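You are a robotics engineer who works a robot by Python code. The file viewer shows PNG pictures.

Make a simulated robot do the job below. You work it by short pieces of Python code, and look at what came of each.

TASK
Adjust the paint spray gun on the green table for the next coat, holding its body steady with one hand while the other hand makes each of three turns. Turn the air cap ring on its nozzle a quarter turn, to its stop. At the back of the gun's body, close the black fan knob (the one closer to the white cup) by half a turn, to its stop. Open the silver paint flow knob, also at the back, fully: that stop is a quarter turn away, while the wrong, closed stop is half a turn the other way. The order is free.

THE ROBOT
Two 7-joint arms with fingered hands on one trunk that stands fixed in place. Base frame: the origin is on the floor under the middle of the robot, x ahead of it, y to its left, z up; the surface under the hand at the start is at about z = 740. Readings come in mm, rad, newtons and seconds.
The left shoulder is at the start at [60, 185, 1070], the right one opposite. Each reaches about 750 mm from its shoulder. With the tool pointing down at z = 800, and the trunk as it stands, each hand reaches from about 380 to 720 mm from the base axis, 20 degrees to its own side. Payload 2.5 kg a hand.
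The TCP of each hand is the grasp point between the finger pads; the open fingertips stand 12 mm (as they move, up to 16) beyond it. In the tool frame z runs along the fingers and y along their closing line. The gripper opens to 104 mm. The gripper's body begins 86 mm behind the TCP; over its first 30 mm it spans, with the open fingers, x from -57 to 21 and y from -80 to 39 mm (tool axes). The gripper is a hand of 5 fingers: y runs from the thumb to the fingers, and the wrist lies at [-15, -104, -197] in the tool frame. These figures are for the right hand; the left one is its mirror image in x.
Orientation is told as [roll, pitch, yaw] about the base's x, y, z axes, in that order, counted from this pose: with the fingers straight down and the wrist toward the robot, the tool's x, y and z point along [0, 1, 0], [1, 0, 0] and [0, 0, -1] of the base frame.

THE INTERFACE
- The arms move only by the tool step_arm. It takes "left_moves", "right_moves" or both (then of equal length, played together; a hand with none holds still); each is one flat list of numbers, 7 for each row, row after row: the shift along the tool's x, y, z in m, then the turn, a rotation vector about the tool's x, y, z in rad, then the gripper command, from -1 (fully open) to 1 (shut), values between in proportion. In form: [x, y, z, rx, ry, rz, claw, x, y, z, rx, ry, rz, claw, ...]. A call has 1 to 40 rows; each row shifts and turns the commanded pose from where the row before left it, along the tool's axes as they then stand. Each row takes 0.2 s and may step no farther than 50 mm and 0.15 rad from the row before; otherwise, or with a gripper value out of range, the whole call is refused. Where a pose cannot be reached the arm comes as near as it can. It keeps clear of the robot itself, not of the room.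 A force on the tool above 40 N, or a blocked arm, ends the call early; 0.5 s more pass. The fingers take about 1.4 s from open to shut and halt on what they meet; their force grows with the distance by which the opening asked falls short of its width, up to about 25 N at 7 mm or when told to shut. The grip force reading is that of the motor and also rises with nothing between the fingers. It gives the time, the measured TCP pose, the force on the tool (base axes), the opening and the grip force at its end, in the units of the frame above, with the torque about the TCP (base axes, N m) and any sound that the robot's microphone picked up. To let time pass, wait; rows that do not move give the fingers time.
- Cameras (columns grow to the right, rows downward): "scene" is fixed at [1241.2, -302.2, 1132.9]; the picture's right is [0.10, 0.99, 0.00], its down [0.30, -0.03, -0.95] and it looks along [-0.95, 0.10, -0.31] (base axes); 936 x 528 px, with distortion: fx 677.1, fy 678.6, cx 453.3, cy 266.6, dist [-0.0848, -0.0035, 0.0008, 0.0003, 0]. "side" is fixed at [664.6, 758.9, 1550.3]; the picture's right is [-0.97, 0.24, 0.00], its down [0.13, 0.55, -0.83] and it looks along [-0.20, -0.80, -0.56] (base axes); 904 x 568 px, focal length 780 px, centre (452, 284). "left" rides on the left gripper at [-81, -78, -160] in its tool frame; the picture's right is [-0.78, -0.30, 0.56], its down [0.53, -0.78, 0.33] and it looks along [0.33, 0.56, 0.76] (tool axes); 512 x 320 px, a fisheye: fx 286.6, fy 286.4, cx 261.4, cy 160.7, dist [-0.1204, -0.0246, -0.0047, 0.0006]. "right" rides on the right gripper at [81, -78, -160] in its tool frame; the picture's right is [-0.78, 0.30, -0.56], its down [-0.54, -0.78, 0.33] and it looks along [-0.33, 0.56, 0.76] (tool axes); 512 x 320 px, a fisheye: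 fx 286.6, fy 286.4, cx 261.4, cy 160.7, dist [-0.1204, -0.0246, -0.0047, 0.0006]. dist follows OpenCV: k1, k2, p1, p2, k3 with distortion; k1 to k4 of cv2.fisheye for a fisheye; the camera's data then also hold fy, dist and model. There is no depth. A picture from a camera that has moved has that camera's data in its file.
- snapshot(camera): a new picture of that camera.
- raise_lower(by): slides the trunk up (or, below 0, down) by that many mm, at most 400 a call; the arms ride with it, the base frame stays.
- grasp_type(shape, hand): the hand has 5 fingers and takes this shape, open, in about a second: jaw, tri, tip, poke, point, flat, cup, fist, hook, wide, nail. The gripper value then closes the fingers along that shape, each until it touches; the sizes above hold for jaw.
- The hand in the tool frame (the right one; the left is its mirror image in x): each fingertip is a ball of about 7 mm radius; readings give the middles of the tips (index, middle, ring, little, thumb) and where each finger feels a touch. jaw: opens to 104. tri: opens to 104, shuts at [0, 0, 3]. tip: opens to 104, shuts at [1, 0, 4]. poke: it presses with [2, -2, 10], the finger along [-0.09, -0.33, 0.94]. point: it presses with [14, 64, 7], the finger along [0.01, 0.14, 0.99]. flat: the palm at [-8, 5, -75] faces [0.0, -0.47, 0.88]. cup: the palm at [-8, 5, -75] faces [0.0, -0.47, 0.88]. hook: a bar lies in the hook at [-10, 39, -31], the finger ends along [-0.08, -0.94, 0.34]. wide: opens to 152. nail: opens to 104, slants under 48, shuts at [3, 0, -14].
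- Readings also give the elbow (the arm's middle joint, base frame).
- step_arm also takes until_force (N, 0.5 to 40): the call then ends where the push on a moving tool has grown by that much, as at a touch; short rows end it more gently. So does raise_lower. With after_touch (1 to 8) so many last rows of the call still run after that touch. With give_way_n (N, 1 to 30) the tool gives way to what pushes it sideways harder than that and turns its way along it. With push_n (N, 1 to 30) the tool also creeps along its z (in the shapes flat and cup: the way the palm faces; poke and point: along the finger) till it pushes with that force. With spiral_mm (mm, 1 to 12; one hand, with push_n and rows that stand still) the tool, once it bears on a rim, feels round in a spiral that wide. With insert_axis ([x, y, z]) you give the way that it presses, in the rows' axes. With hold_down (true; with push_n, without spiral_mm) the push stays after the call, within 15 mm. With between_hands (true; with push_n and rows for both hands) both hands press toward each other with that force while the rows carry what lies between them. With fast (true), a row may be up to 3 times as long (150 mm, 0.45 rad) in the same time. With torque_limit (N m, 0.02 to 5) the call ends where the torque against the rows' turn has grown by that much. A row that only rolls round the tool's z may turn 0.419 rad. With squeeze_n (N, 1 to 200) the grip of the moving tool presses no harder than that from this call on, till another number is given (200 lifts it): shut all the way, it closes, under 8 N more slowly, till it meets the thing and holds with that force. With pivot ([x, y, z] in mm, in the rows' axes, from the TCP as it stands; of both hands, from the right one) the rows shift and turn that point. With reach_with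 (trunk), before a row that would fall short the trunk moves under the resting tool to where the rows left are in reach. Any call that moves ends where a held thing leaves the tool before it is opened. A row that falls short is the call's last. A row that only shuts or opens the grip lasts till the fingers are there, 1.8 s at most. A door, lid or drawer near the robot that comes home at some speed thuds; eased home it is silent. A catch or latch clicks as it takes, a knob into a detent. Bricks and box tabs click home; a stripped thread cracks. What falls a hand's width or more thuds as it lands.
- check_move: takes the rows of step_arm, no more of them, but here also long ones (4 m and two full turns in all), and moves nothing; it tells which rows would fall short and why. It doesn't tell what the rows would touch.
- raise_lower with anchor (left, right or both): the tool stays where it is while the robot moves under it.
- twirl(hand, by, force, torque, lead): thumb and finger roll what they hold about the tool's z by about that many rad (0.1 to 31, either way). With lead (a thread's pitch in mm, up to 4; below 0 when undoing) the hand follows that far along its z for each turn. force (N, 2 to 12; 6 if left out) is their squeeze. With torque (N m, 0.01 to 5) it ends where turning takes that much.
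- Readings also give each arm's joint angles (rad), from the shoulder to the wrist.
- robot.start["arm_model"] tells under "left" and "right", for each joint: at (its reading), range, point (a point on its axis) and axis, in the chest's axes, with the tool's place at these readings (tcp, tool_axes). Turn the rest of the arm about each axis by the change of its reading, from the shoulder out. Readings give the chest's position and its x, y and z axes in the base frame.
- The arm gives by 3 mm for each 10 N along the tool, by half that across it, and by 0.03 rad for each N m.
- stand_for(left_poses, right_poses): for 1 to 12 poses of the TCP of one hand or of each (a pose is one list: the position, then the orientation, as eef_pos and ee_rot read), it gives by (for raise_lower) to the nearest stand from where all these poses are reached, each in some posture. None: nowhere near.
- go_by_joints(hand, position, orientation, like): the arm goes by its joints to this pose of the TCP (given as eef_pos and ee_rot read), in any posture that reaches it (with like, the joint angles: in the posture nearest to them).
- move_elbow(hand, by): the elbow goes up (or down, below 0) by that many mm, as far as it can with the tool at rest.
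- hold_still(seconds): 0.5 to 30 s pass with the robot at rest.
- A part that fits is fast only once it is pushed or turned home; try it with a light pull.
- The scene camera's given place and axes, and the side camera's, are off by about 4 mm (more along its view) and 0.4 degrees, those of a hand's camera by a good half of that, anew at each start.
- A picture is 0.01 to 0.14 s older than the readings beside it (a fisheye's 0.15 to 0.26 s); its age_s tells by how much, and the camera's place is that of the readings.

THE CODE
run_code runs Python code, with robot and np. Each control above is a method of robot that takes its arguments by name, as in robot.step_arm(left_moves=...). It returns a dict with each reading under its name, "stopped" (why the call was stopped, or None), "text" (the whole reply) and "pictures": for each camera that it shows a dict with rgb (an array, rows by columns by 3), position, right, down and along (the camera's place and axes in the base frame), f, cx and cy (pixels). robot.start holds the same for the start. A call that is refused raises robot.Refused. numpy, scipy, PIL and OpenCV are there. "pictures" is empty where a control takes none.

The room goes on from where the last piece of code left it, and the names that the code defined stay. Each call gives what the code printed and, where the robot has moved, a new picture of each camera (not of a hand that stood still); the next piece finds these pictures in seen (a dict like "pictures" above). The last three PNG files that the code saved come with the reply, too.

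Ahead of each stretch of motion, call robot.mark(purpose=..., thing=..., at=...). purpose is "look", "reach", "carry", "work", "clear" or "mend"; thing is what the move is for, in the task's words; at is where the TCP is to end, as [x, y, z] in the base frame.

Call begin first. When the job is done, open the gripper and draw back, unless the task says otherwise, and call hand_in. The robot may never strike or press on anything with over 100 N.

Request:
begin()

```text
The code runs in /workdir/runs/start0.
t: 0.0
left_eef_pos: [436.4, 12.6, 987.8]
left_ee_rot: [0.001, 0.002, 0.001]
left_wrist_force: [0.0, -1.1, -0.1]
left_torque: [-0.02, 0.0, -0.02]
left_gripper_width: 103.6
left_finger_force: 0.0
left_shape: jaw
left_fingertips: [[-5.1, 57.8, 3.0], [10.5, 59.5, 4.0], [27.5, 60.4, -0.1], [42.9, 57.0, -19.3], [0.2, -59.0, 1.2]]
left_joint angles: [1.819, 0.428, -1.396, 1.936, 1.23, -1.698, 1.456]
left_elbow: [306.2, 278.4, 1137.7]
right_eef_pos: [361.6, -326.7, 966.4]
right_ee_rot: [0.003, 0.003, -0.002]
right_wrist_force: [0.4, 0.1, -0.8]
right_torque: [0.01, 0.01, -0.01]
right_gripper_width: 103.6
right_finger_force: 0.0
right_shape: jaw
right_fingertips: [[6.0, 57.8, 3.2], [-11.5, 58.9, 4.3], [-28.0, 59.2, 0.1], [-42.2, 56.3, -19.0], [0.0, -58.2, 1.9]]
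right_joint angles: [0.787, 1.855, -0.497, 2.238, -1.557, 1.124, -2.571]
right_elbow: [27.2, -445.2, 1125.7]
trunk travel left (down, up): [-625.0, 225.0]
chest position: [3.3, -1.6, 1070.4]
chest axes: [[1.0, 0.0002, -0.0029], [-0.0002, 1.0, 0.0015], [0.0029, -0.0015, 1.0]]
at 0 s; pictures: scene, right, left, side
```

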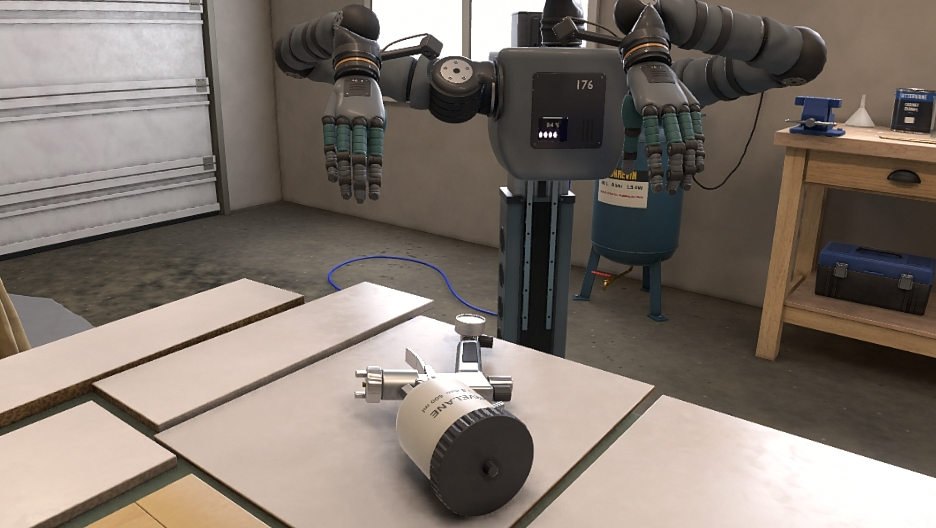

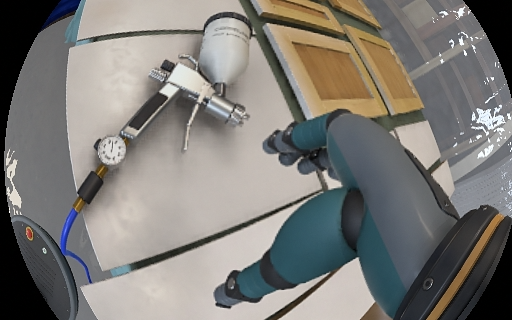

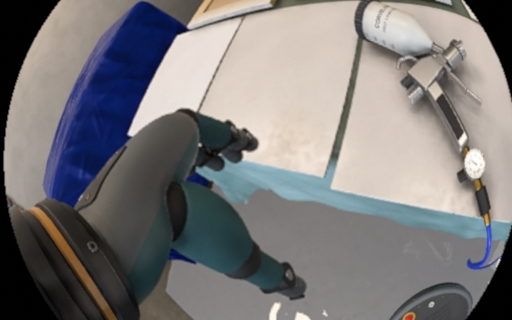

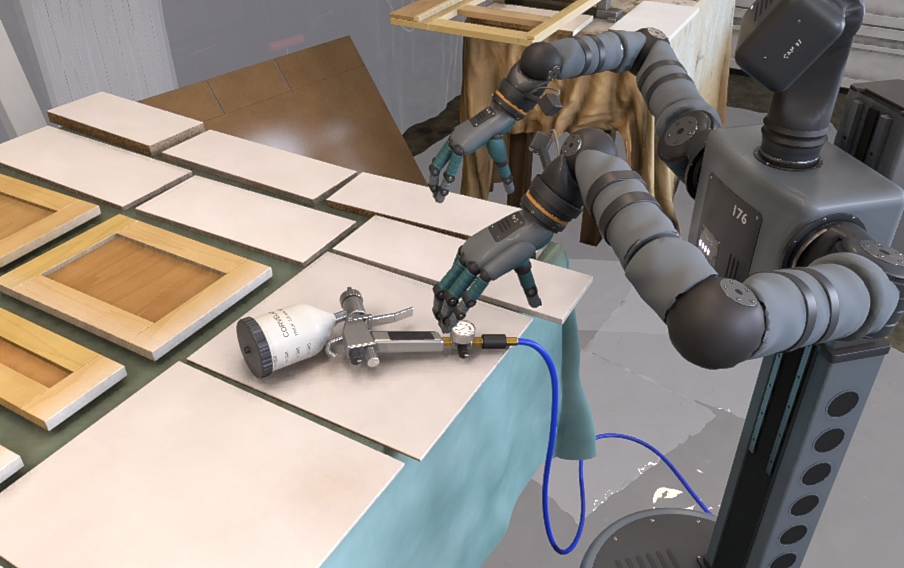

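```python
import numpy as np, cv2, json
from PIL import Image
S=robot.start
print(S.keys())
for k,p in S['pictures'].items():
    print(k,{a:(b if a!='rgb' else b.shape) for a,b in p.items()})
print(json.dumps(S['arm_model'],default=lambda o:np.array(o).tolist()))
def crop(p,box,s,name):
    im=Image.fromarray(p['rgb']).crop(box); im=im.resize((im.width*s,im.height*s),Image.LANCZOS); im.save(name)
P=S['pictures']
crop(P['scene'],(330,295,570,525),5,'a.png')
crop(P['side'],(220,260,560,400),4,'b.png')
crop(P['right'],(60,0,280,220),5,'c.png')
```

```text
dict_keys(['stopped', 'text', 't', 'left_eef_pos', 'left_ee_rot', 'left_wrist_force', 'left_torque', 'left_gripper_width', 'left_finger_force', 'left_shape', 'left_fingertips', 'left_joint angles', 'left_elbow', 'right_eef_pos', 'right_ee_rot', 'right_wrist_force', 'right_torque', 'right_gripper_width', 'right_finger_force', 'right_shape', 'right_fingertips', 'right_joint angles', 'right_elbow', 'trunk travel left (down, up)', 'chest position', 'chest axes', 'pictures', 'arm_model'])
scene {'position': array([1241.2, -302.2, 1132.9]), 'right': array([0.1043, 0.9946, 0.    ]), 'down': array([ 0.3041, -0.0319, -0.9521]), 'along': array([-0.9469,  0.0993, -0.3058]), 'f': 677.1, 'cx': 453.3, 'cy': 266.6, 'fy': 678.6, 'dist': array([-0.0848, -0.0035,  0.0008,  0.0003,  0.    ]), 'model': 'radial', 'age_s': 0.08, 'rgb': (528, 936, 3)}
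right {'position': array([ 285. , -246.3, 1127.3]), 'right': array([ 0.2968, -0.7764,  0.5558]), 'down': array([-0.7769, -0.5348, -0.3322]), 'along': array([ 0.5553, -0.3333, -0.762 ]), 'f': 286.6, 'cx': 261.4, 'cy': 160.7, 'fy': 286.4, 'dist': array([-0.1204, -0.0246, -0.0047,  0.0006]), 'model': 'fisheye', 'age_s': 0.222, 'rgb': (320, 512, 3)}
left {'position': array([ 358.7,  -69. , 1147.4]), 'right': array([-0.2945, -0.7761, -0.5578]), 'down': array([-0.7783,  0.5334, -0.3313]), 'along': array([ 0.5546,  0.3366, -0.7611]), 'f': 286.6, 'cx': 261.4, 'cy': 160.7, 'fy': 286.4, 'dist': array([-0.1204, -0.0246, -0.0047,  0.0006]), 'model': 'fisheye', 'age_s': 0.201, 'rgb': (320, 512, 3)}
side {'position': array([ 664.6,  758.9, 1550.3]), 'right': array([-0.9712,  0.2383,  0.    ]), 'down': array([ 0.1338,  0.5454, -0.8275]), 'along': array([-0.1972, -0.8036, -0.5615]), 'f': 780.3, 'cx': 452.0, 'cy': 284.0, 'age_s': 0.063, 'rgb': (568, 904, 3)}
{"left": {"at": [1.81811, 0.42761, -1.39539, 1.93522, 1.23116, -1.6989, 1.45578], "range": [[-1.15192, 2.96706], [-0.40143, 2.56563], [-2.56563, 2.56563], [0.03491, 2.51327], [-2.86234, 2.86234], [-2.00713, 2.00713], [-3.00197, 3.00197]], "point": [[56.9, 126.5, -0.1], [56.9, 186.7, -0.2], [128.3, 220.3, 18.0], [302.0, 280.8, 65.9], [322.2, 201.8, 86.2], [324.8, 31.1, 116.4], [358.1, 31.0, 72.6]], "axis": [[0.0, -1.0, 0.0015], [-0.2477, 0.0015, 0.9688], [-0.8816, -0.415, -0.2247], [0.314, -0.1602, -0.9358], [-0.0149, 0.9847, -0.1736], [-0.7905, -0.118, -0.601], [-0.6054, 0.0014, 0.7959]], "slides": [false, false, false, false, false, false, false], "tcp": [430.2, 15.6, -80.4], "tool_axes": [[-0.0017, 1.0, -0.0031], [1.0, 0.0017, 0.0045], [0.0045, -0.0031, -1.0]]}, "right": {"at": [0.78697, 1.85546, -0.49794, 2.23699, -1.55614, 1.12329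, -2.57017], "range": [[-1.15192, 2.96706], [-0.40143, 2.56563], [-2.56563, 2.56563], [0.03491, 2.51327], [-2.86234, 2.86234], [-2.00713, 2.00713], [-3.00197, 3.00197]], "point": [[56.9, -123.1, 0.3], [56.9, -183.3, 0.4], [40.8, -261.1, 16.6], [21.9, -445.1, 60.2], [101.1, -422.0, 76.4], [251.2, -337.4, 96.1], [284.5, -337.5, 52.4]], "axis": [[0.0, -1.0, 0.0015], [-0.704, -0.0011, -0.7102], [-0.1995, -0.9594, 0.1992], [-0.2626, 0.2482, 0.9324], [0.8655, 0.4878, 0.1139], [-0.4304, 0.8405, -0.3292], [0.6056, -0.0016, -0.7958]], "slides": [false, false, false, false, false, false, false], "tcp": [356.5, -322.8, -100.6], "tool_axes": [[0.0, 1.0, -0.002], [1.0, 0.0, 0.0047], [0.0047, -0.002, -1.0]]}}
at 0 s; pictures: a.png, b.png, c.png
```

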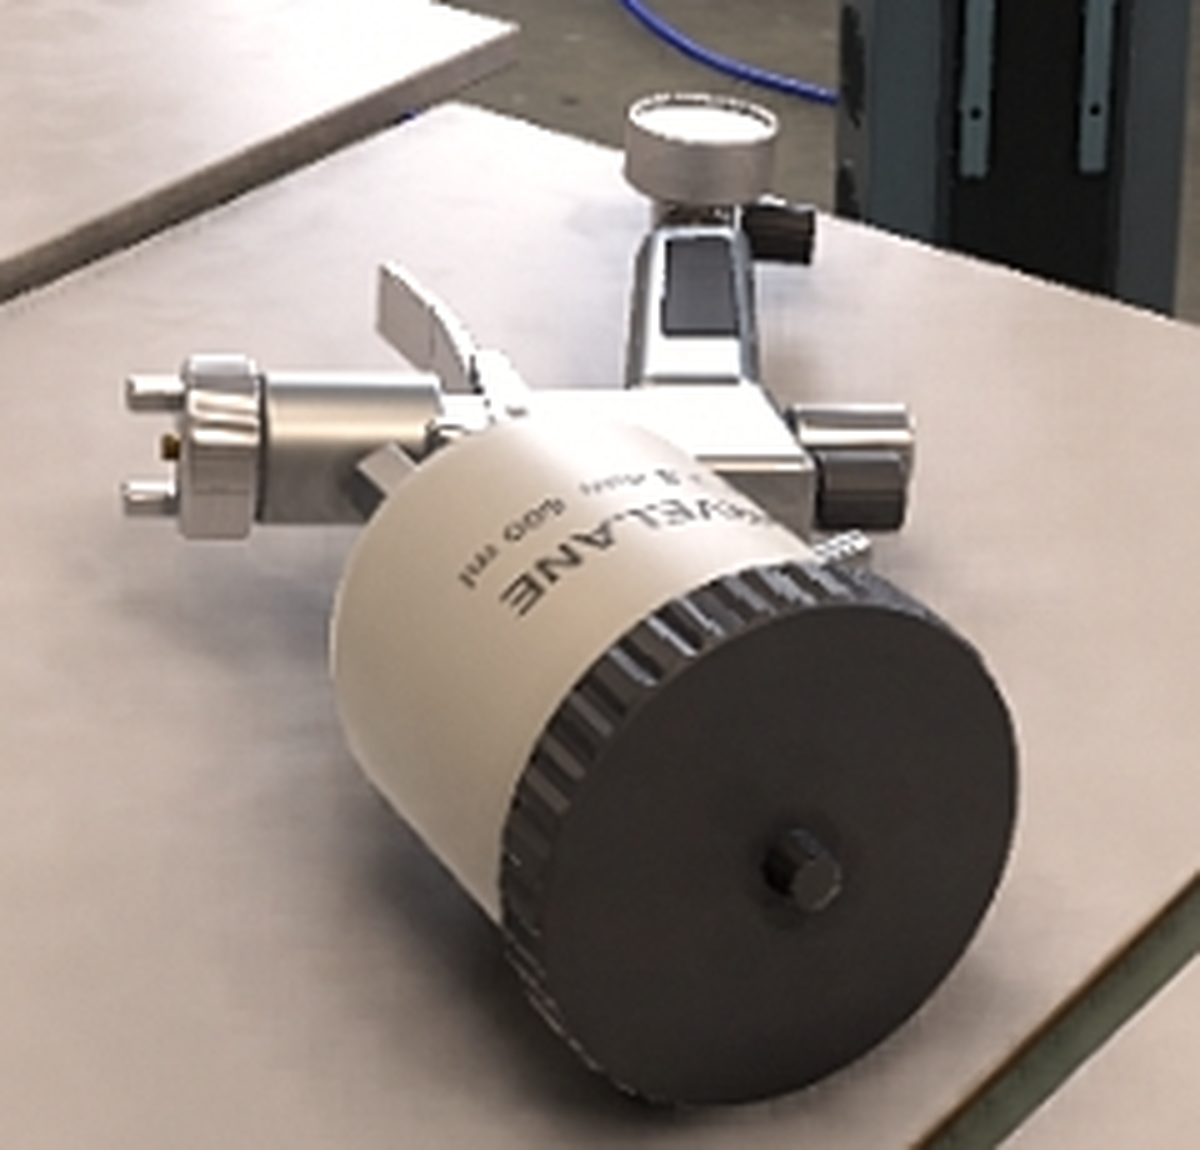

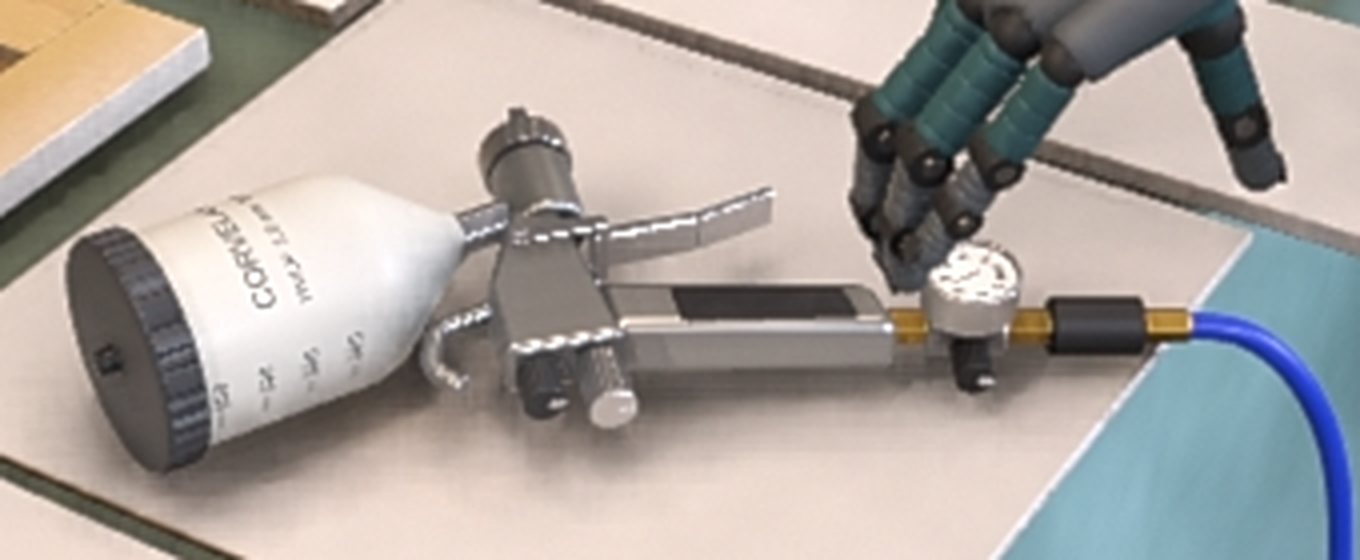

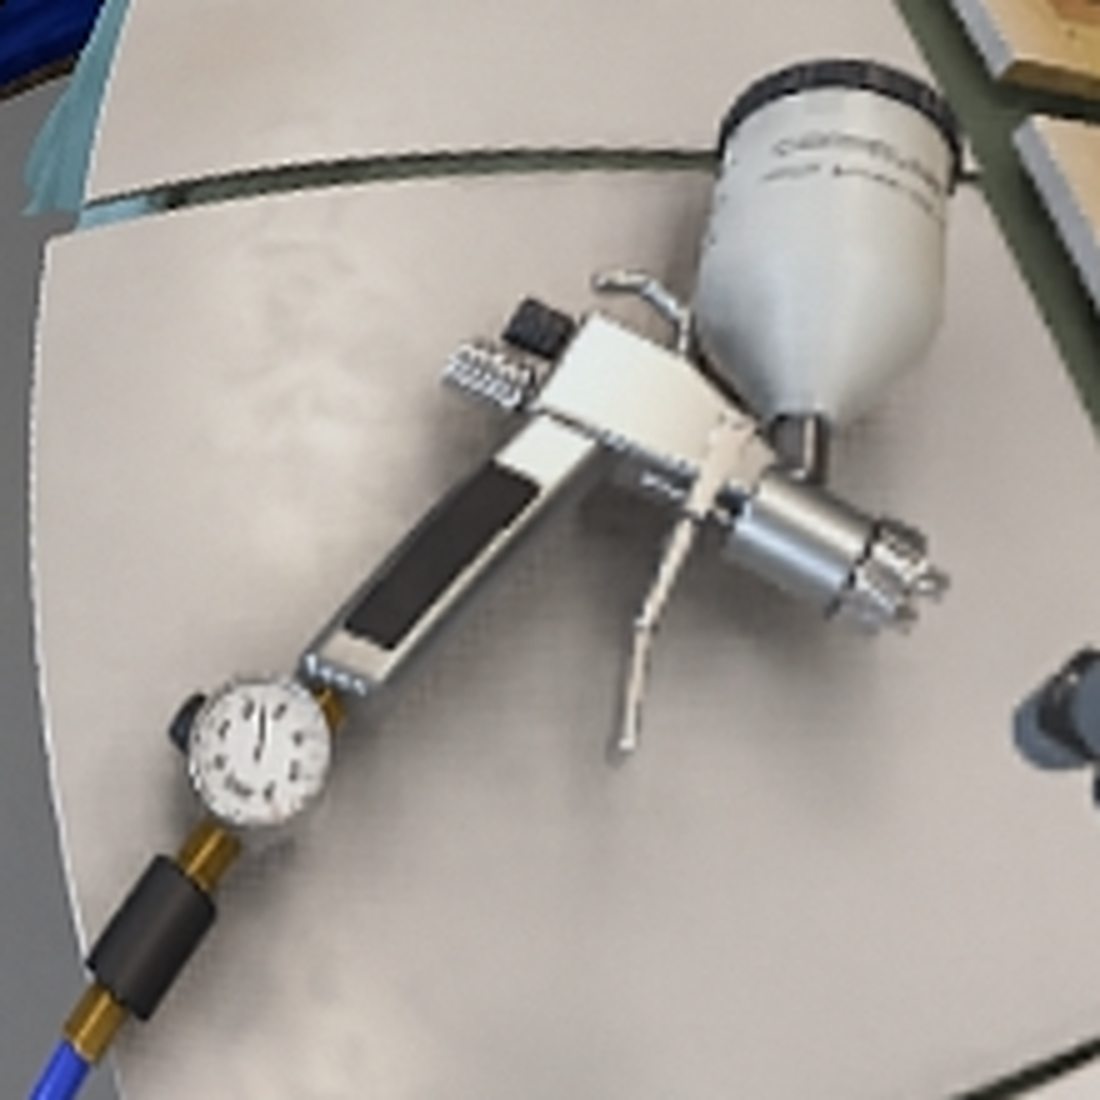

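```python
from scipy.spatial.transform import Rotation as Rot
from PIL import ImageDraw
def ray(p,u,v):
    fx=p['f']; fy=p.get('fy',fx); K=np.array([[fx,0,p['cx']],[0,fy,p['cy']],[0,0,1.]])
    pt=np.array([[[u,v]]],float)
    m=p.get('model')
    if m=='fisheye': n=cv2.fisheye.undistortPoints(pt,K,np.array(p['dist'],float))[0,0]
    elif m=='radial': n=cv2.undistortPoints(pt,K,np.array(p['dist'],float))[0,0]
    else: n=np.array([(u-p['cx'])/fx,(v-p['cy'])/fy])
    d=n[0]*np.array(p['right'])+n[1]*np.array(p['down'])+np.array(p['along'])
    return np.array(p['position'],float),d/np.linalg.norm(d)
def proj(p,X):
    X=np.atleast_2d(np.array(X,float))-np.array(p['position'])
    c=X@np.array([p['right'],p['down'],p['along']]).T
    fx=p['f']; fy=p.get('fy',fx); m=p.get('model')
    if m=='fisheye':
        r=np.hypot(c[:,0],c[:,1]); th=np.arctan2(r,c[:,2]); k=p['dist']
        td=th*(1+k[0]*th**2+k[1]*th**4+k[2]*th**6+k[3]*th**8)
        x=c[:,0]/r*td; y=c[:,1]/r*td
    else:
        x=c[:,0]/c[:,2]; y=c[:,1]/c[:,2]
        if m=='radial':
            k1,k2,p1,p2,k3=p['dist']; r2=x*x+y*y; f=1+k1*r2+k2*r2**2+k3*r2**3
            x,y=x*f+2*p1*x*y+p2*(r2+2*x*x), y*f+p1*(r2+2*y*y)+2*p2*x*y
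    return np.stack([fx*x+p['cx'],fy*y+p['cy']],1)
def tri(obs):
    A=np.zeros((3,3));b=np.zeros(3);R=[]
    for p,u,v in obs:
        o,d=ray(p,u,v);M=np.eye(3)-np.outer(d,d);A+=M;b+=M@o;R.append((o,M))
    X=np.linalg.solve(A,b)
    return X.round(1),[round(float(np.linalg.norm(M@(X-o))),1) for o,M in R]
def onz(p,u,v,z):
    o,d=ray(p,u,v); return (o+d*(z-o[2])/d[2]).round(1)
def avg(cam,n=6):
    ims=[]
    for i in range(n):
        r=robot.snapshot(camera=cam); p=r['pictures'][cam]; ims.append(p['rgb'].astype(float))
    p=dict(p); p['rgb']=np.clip(np.mean(ims,0),0,255).astype(np.uint8); return p
def gcrop(p,box,s,name,pts=None,step=10,grid=True):
    im=Image.fromarray(p['rgb']).crop(box); im=im.resize((im.width*s,im.height*s),Image.BICUBIC)
    d=ImageDraw.Draw(im)
    if grid:
        for u in range((box[0]//step+1)*step,box[2],step):
            x=(u+.5-box[0])*s; d.line([x,0,x,8],fill=(255,0,0)); d.text((x+2,8),str(u),fill=(255,0,0))
        for v in range((box[1]//step+1)*step,box[3],step):
            y=(v+.5-box[1])*s; d.line([0,y,8,y],fill=(255,0,0)); d.text((10,y-5),str(v),fill=(255,0,0))
    if pts is not None:
        for u,v in proj(p,pts):
            x=(u+.5-box[0])*s;y=(v+.5-box[1])*s; d.ellipse([x-1.5,y-1.5,x+1.5,y+1.5],fill=(0,255,0))
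    im.save(name)
A0={c:avg(c) for c in ['scene','side','left','right']}
gcrop(A0['scene'],(340,305,530,425),7,'a.png')
gcrop(A0['side'],(310,275,490,380),8,'b.png')
gcrop(A0['left'],(340,0,512,200),6,'c.png')
```

```text
at 0 s; pictures: a.png, b.png, c.png
```

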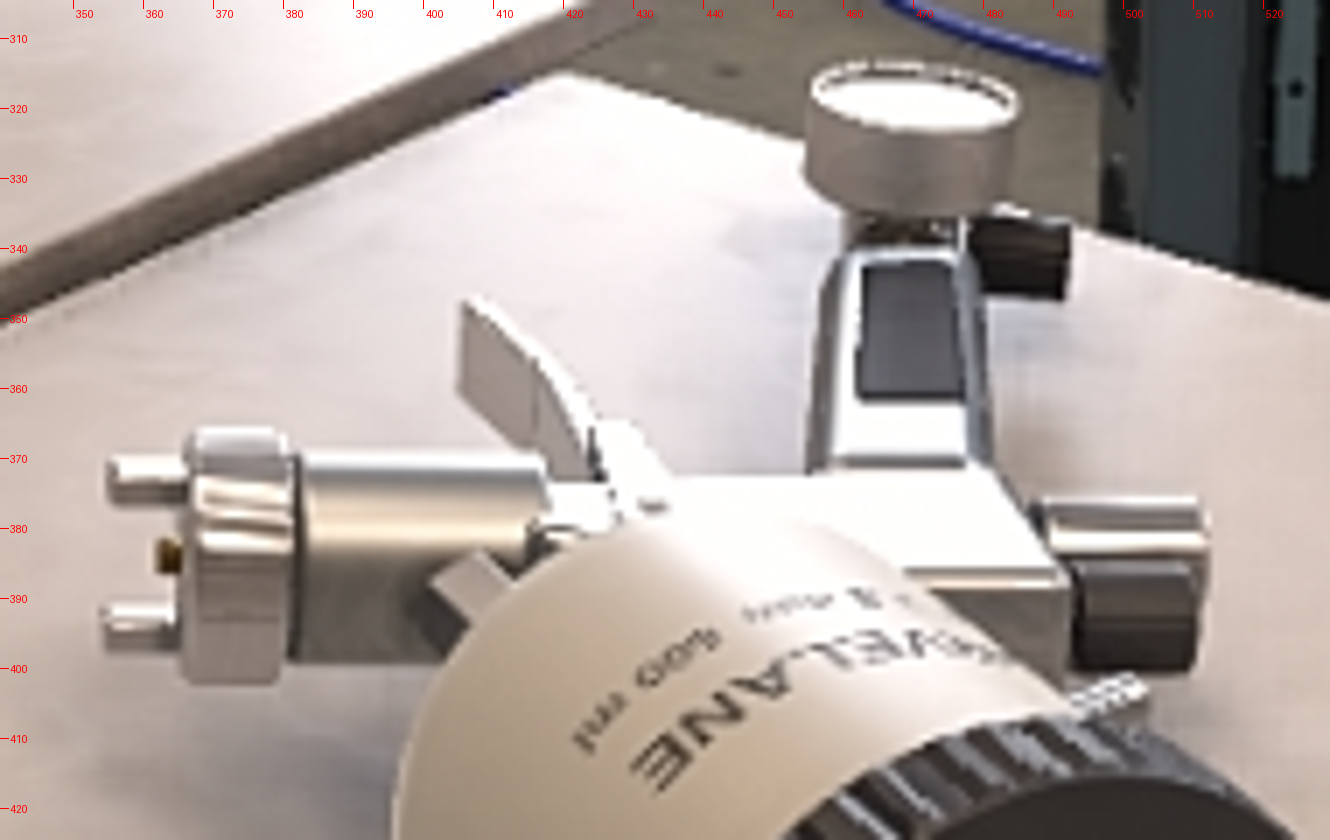

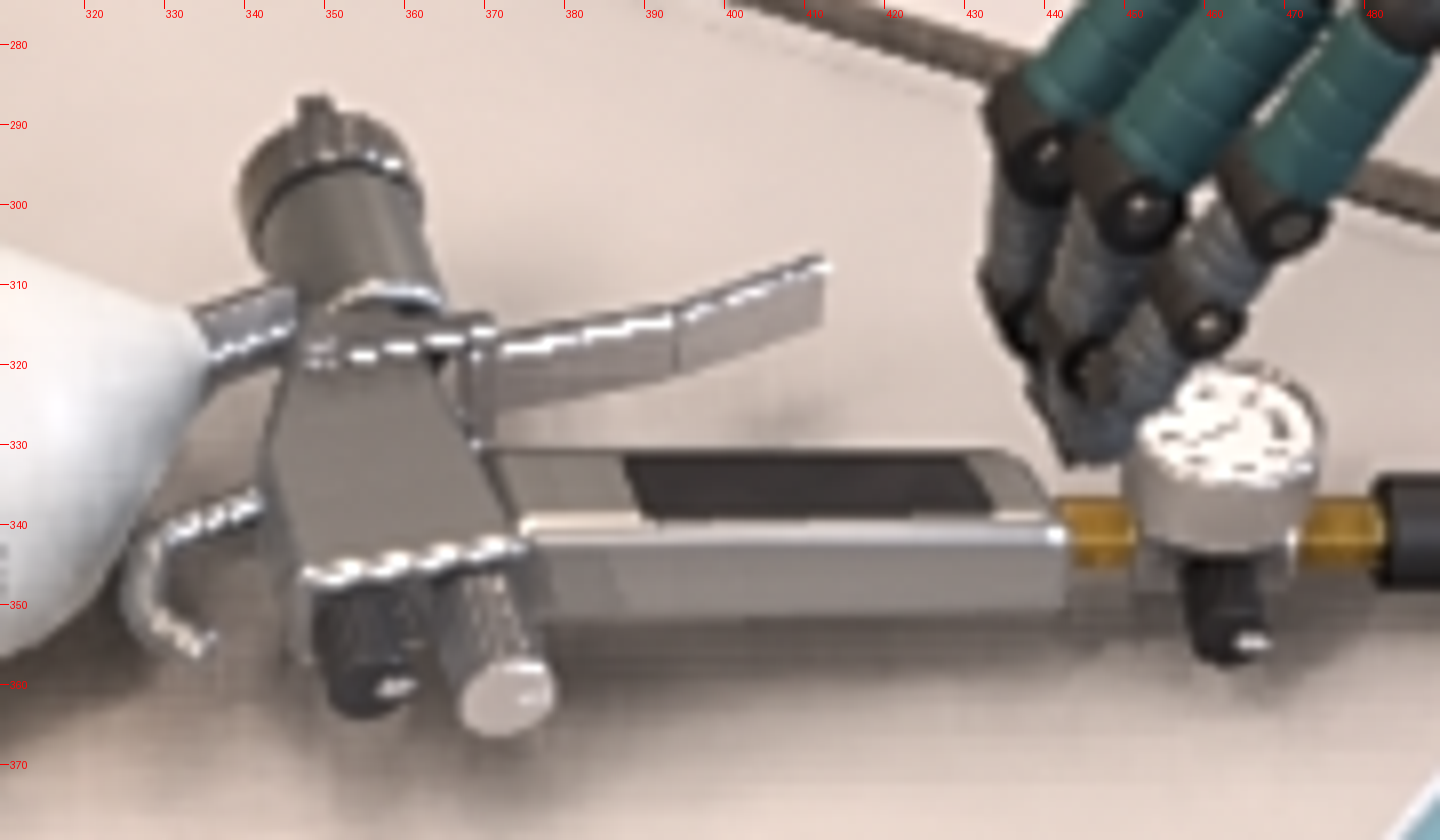

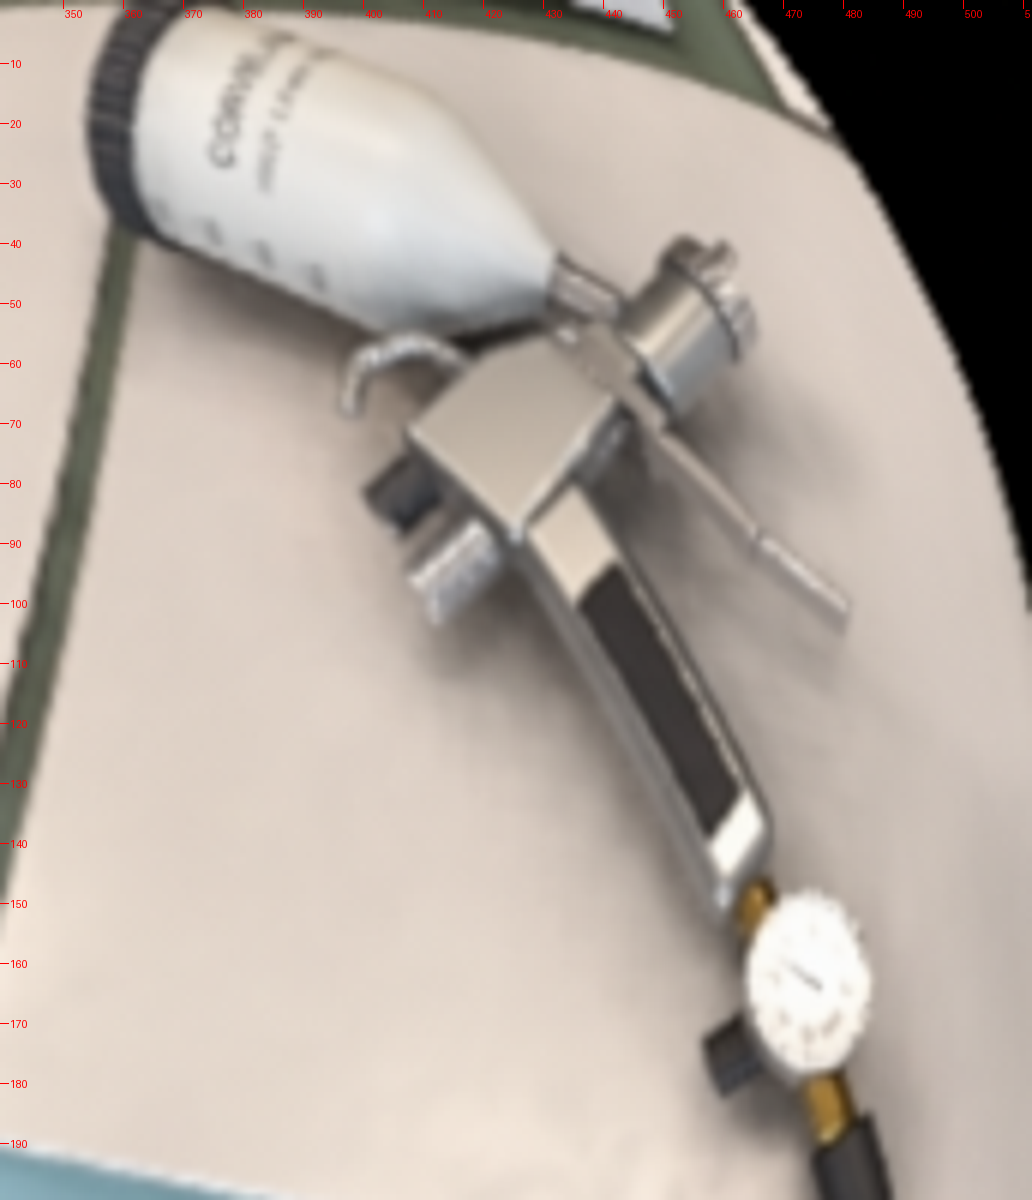

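```python
gcrop(A0['right'],(130,40,260,170),10,'a.png')
gcrop(A0['right'],(60,100,160,230),9,'b.png')
```

```text
at 0 s; pictures: a.png, b.png
```

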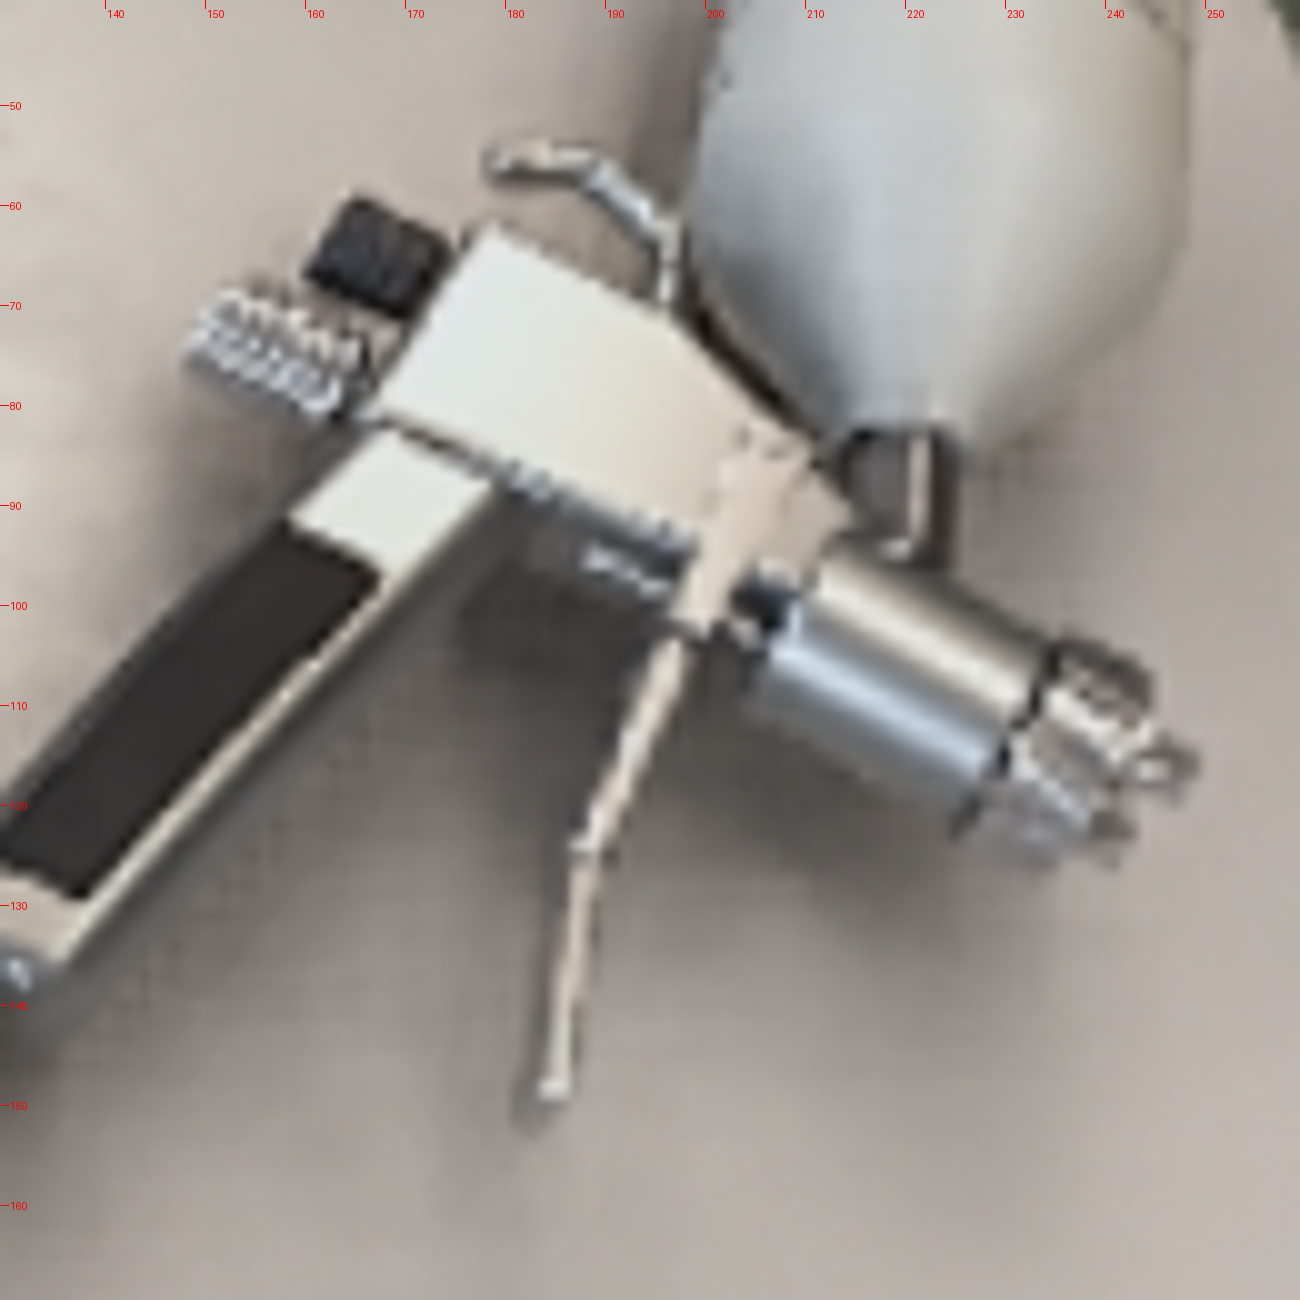

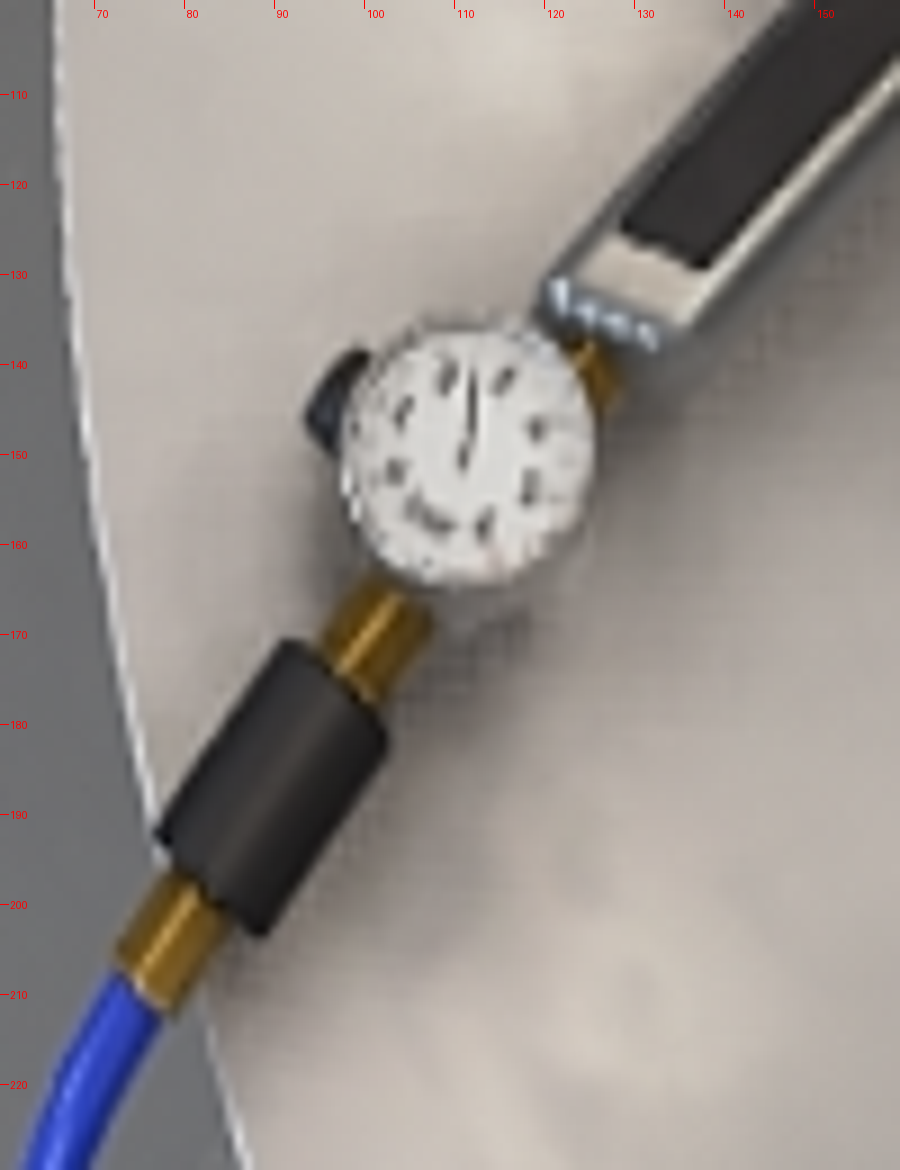

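```python
sc,sd,lf,rt=[A0[c] for c in ['scene','side','left','right']]
feat={
'gauge':[(sc,470,318.5),(sd,463,327.5),(lf,474,163),(rt,111.3,150)],
'body_top_rear':[(sc,490.5,386.5),(sd,347.5,346.5),(lf,407.5,71.5),(rt,178.5,62)],
'body_bot_rear':[(sc,481,372),(sd,375,342.5),(lf,425.5,88.5),(rt,166,80.5)],
'trig_tip':[(sc,406.5,347),(sd,412,307),(lf,480.5,101),(rt,185,148.5)],
'trig_knee':[(sc,416.5,355.5),(sd,393.5,314),(lf,466,89.5),(rt,188.5,124.5)],
'pad_tf':[(sc,462,362),(sd,387.5,331.3),(lf,442.3,93.5),(rt,167.7,97)],
'pad_tb':[(sc,477,362),(sd,390,339.2),(lf,435.5,100),(rt,158.3,91.5)],
'pad_bf':[(sc,462.7,342),(sd,430,331),(lf,463.3,131.5),(rt,137.5,129.5)],
'pad_bb':[(sc,475.5,342),(sd,433.5,338.7),(lf,457.5,139.5),(rt,128.3,125)],
'silver_end':[(sc,511.3,382),(sd,372.7,361.5),(lf,409.5,99.5),(rt,150.7,72)],
'black_end':[(sc,510.3,392.5),(sd,355.5,359.5),(lf,403,85),(rt,162.7,63)],
'horn_top':[(sc,354.8,373),(sd,348.5,287.5),(lf,460,41),(rt,248.5,117)],
'hook_end':[(sc,503,402.5),(sd,335.5,355.5),(lf,398,68.5),(rt,178.5,56)],
'lidnub':[(sc,492.5,470),(sd,246,349.5)],
'board_c1':[(sc,420,315),(sd,533,318.5)],
'board_c2':[(sc,655,387),(sd,421,459),(lf,331,187),(rt,69.5,48)],
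'board_c3':[(sc,155,436),(sd,328,252)],
'board_c4':[(sd,187,358)],
}
F={}
for k,o in feat.items():
    if len(o)>1:
        F[k]=tri(o)[0]; print(k,*tri(o), '| hand cams:', tri(o[2:])[0] if len(o)==4 else '', '| fixed', tri(o[:2])[0])
```

```text
gauge [ 414.2 -195.3  794.4] [2.4, 3.0, 4.5, 3.8] | hand cams: [ 417.3 -196.8  785. ] | fixed [ 413.3 -194.5  794.9]
body_top_rear [ 598.6 -195.9  791.3] [2.1, 2.6, 1.8, 1.1] | hand cams: [ 602.3 -196.5  787.4] | fixed [ 597.5 -195.9  790.8]
body_bot_rear [ 555.9 -200.3  788. ] [2.6, 3.1, 2.8, 1.1] | hand cams: [ 558.8 -201.   785.3] | fixed [ 554.2 -200.   786.9]
trig_tip [ 479.6 -280.9  786.5] [1.2, 2.4, 3.7, 2.7] | hand cams: [ 484.8 -284.3  776.2] | fixed [ 478.5 -280.9  786.6]
trig_knee [ 512.4 -268.3  788.5] [1.2, 0.9, 2.6, 0.9] | hand cams: [ 516.4 -269.5  782. ] | fixed [ 511.4 -269.4  788.3]
pad_tf [ 531.7 -219.3  789.9] [2.9, 3.2, 2.2, 1.6] | hand cams: [ 534.1 -219.9  786.4] | fixed [ 531.  -219.3  789.7]
pad_tb [ 531.1 -201.6  788.2] [2.5, 2.8, 2.2, 1.5] | hand cams: [ 533.9 -202.4  784.3] | fixed [ 530.1 -201.3  788. ]
pad_bf [ 464.3 -210.6  784.5] [2.8, 3.2, 3.5, 3.0] | hand cams: [ 466.5 -211.3  779.8] | fixed [ 463.8 -210.4  784.6]
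pad_bb [ 462.4 -194.4  782.1] [2.5, 2.5, 3.0, 2.6] | hand cams: [ 464.9 -195.5  776.6] | fixed [ 461.7 -193.5  782.3]
silver_end [ 563.7 -167.9  776.7] [3.0, 2.4, 2.5, 2.8] | hand cams: [ 566.9 -168.7  771.8] | fixed [ 563.7 -166.7  777.3]
black_end [ 590.  -174.4  779.4] [4.1, 3.5, 2.5, 2.0] | hand cams: [ 591.5 -175.1  777.7] | fixed [ 589.6 -173.5  779.5]
horn_top [ 577.7 -339.1  803.3] [0.9, 2.9, 4.3, 2.4] | hand cams: [ 588.  -345.   791.1] | fixed [ 575.6 -340.   802.7]
hook_end [ 618.7 -187.4  783.3] [3.7, 3.0, 2.2, 1.7] | hand cams: [ 620.7 -188.3  781.3] | fixed [ 618.3 -186.3  783.4]
lidnub [ 750.8 -219.4  794.2] [3.8, 3.8] | hand cams:  | fixed [ 750.8 -219.4  794.2]
board_c1 [ 273.2 -253.2  745.9] [2.0, 2.0] | hand cams:  | fixed [ 273.2 -253.2  745.9]
board_c2 [530.8  17.2 744.3] [5.2, 5.3, 4.8, 2.4] | hand cams: [529.   14.3 749.2] | fixed [529.2  18.6 743.6]
board_c3 [ 591.4 -556.2  745.3] [1.6, 1.6] | hand cams:  | fixed [ 591.4 -556.2  745.3]
at 0 s; pictures: none, as the robot has not moved
```

```python
R0=np.array([[0,1,0],[1,0,0],[0,0,-1.]]).T
def Rof(rpy): return Rot.from_euler('xyz',rpy).as_matrix()@R0
def rpyof(R): return Rot.from_matrix(R@R0.T).as_euler('xyz')
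def pose(r,h): return np.array(r[h+'_eef_pos'],float),Rof(r[h+'_ee_rot'])
def tips(r,h):
    p,R=pose(r,h); return p+np.array(r[h+'_fingertips'])@R.T
T=np.vstack([tips(S,'left'),tips(S,'right')])
gcrop(sc,(310,100,400,215),9,'a.png',pts=T)
gcrop(sc,(620,90,720,205),9,'b.png',pts=T)
gcrop(sd,(415,130,555,345),6,'c.png',pts=T)
AM=S['arm_model']
def fk(h,q,chest=np.array([3.3,-1.6,1070.4]),CA=np.array(S['chest axes'])):
    m=AM[h]; Rr=np.eye(3); t=np.zeros(3); pts=[];axs=[]
    for i in range(7):
        a=np.array(m['axis'][i]);a=a/np.linalg.norm(a); c=np.array(m['point'][i])
        pts.append(Rr@c+t); axs.append(Rr@a)
        Ri=Rot.from_rotvec(a*(q[i]-m['at'][i])).as_matrix()
        t=Rr@(c-Ri@c)+t; Rr=Rr@Ri
    p=Rr@np.array(m['tcp'])+t; R=Rr@np.array(m['tool_axes']).T
    return chest+CA.T@p, CA.T@R, chest+np.array(pts)@CA, np.array(axs)@CA
for h in ['left','right']:
    p,R,pts,ax=fk(h,S[h+'_joint angles']); print(p,rpyof(R),pts[3])
    for e in [0.035,0.2,0.4,0.6]:
        q=np.array(S[h+'_joint angles']);q[3]=e; pts=fk(h,q)[2]; print(e,np.linalg.norm(pts[5]-pts[1]))
```

```text
[433.47119065  14.19642893 989.03292825] [-0.00174383 -0.00360811  0.00152105] [ 305.34477593  279.25860389 1136.04321672]
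0.035 525.6043592334034
0.2 526.3622764227928
0.4 522.4858879665288
0.6 513.3933379549981
[ 359.54354074 -324.00884797  968.38459286] [-0.00217691 -0.00230435  0.00199091] [  25.5423133  -446.81194397 1129.80021611]
0.035 525.7773098672702
0.2 526.528089468522
0.4 522.6415625957097
0.6 513.5373428161732
at 0 s; pictures: a.png, b.png, c.png
```

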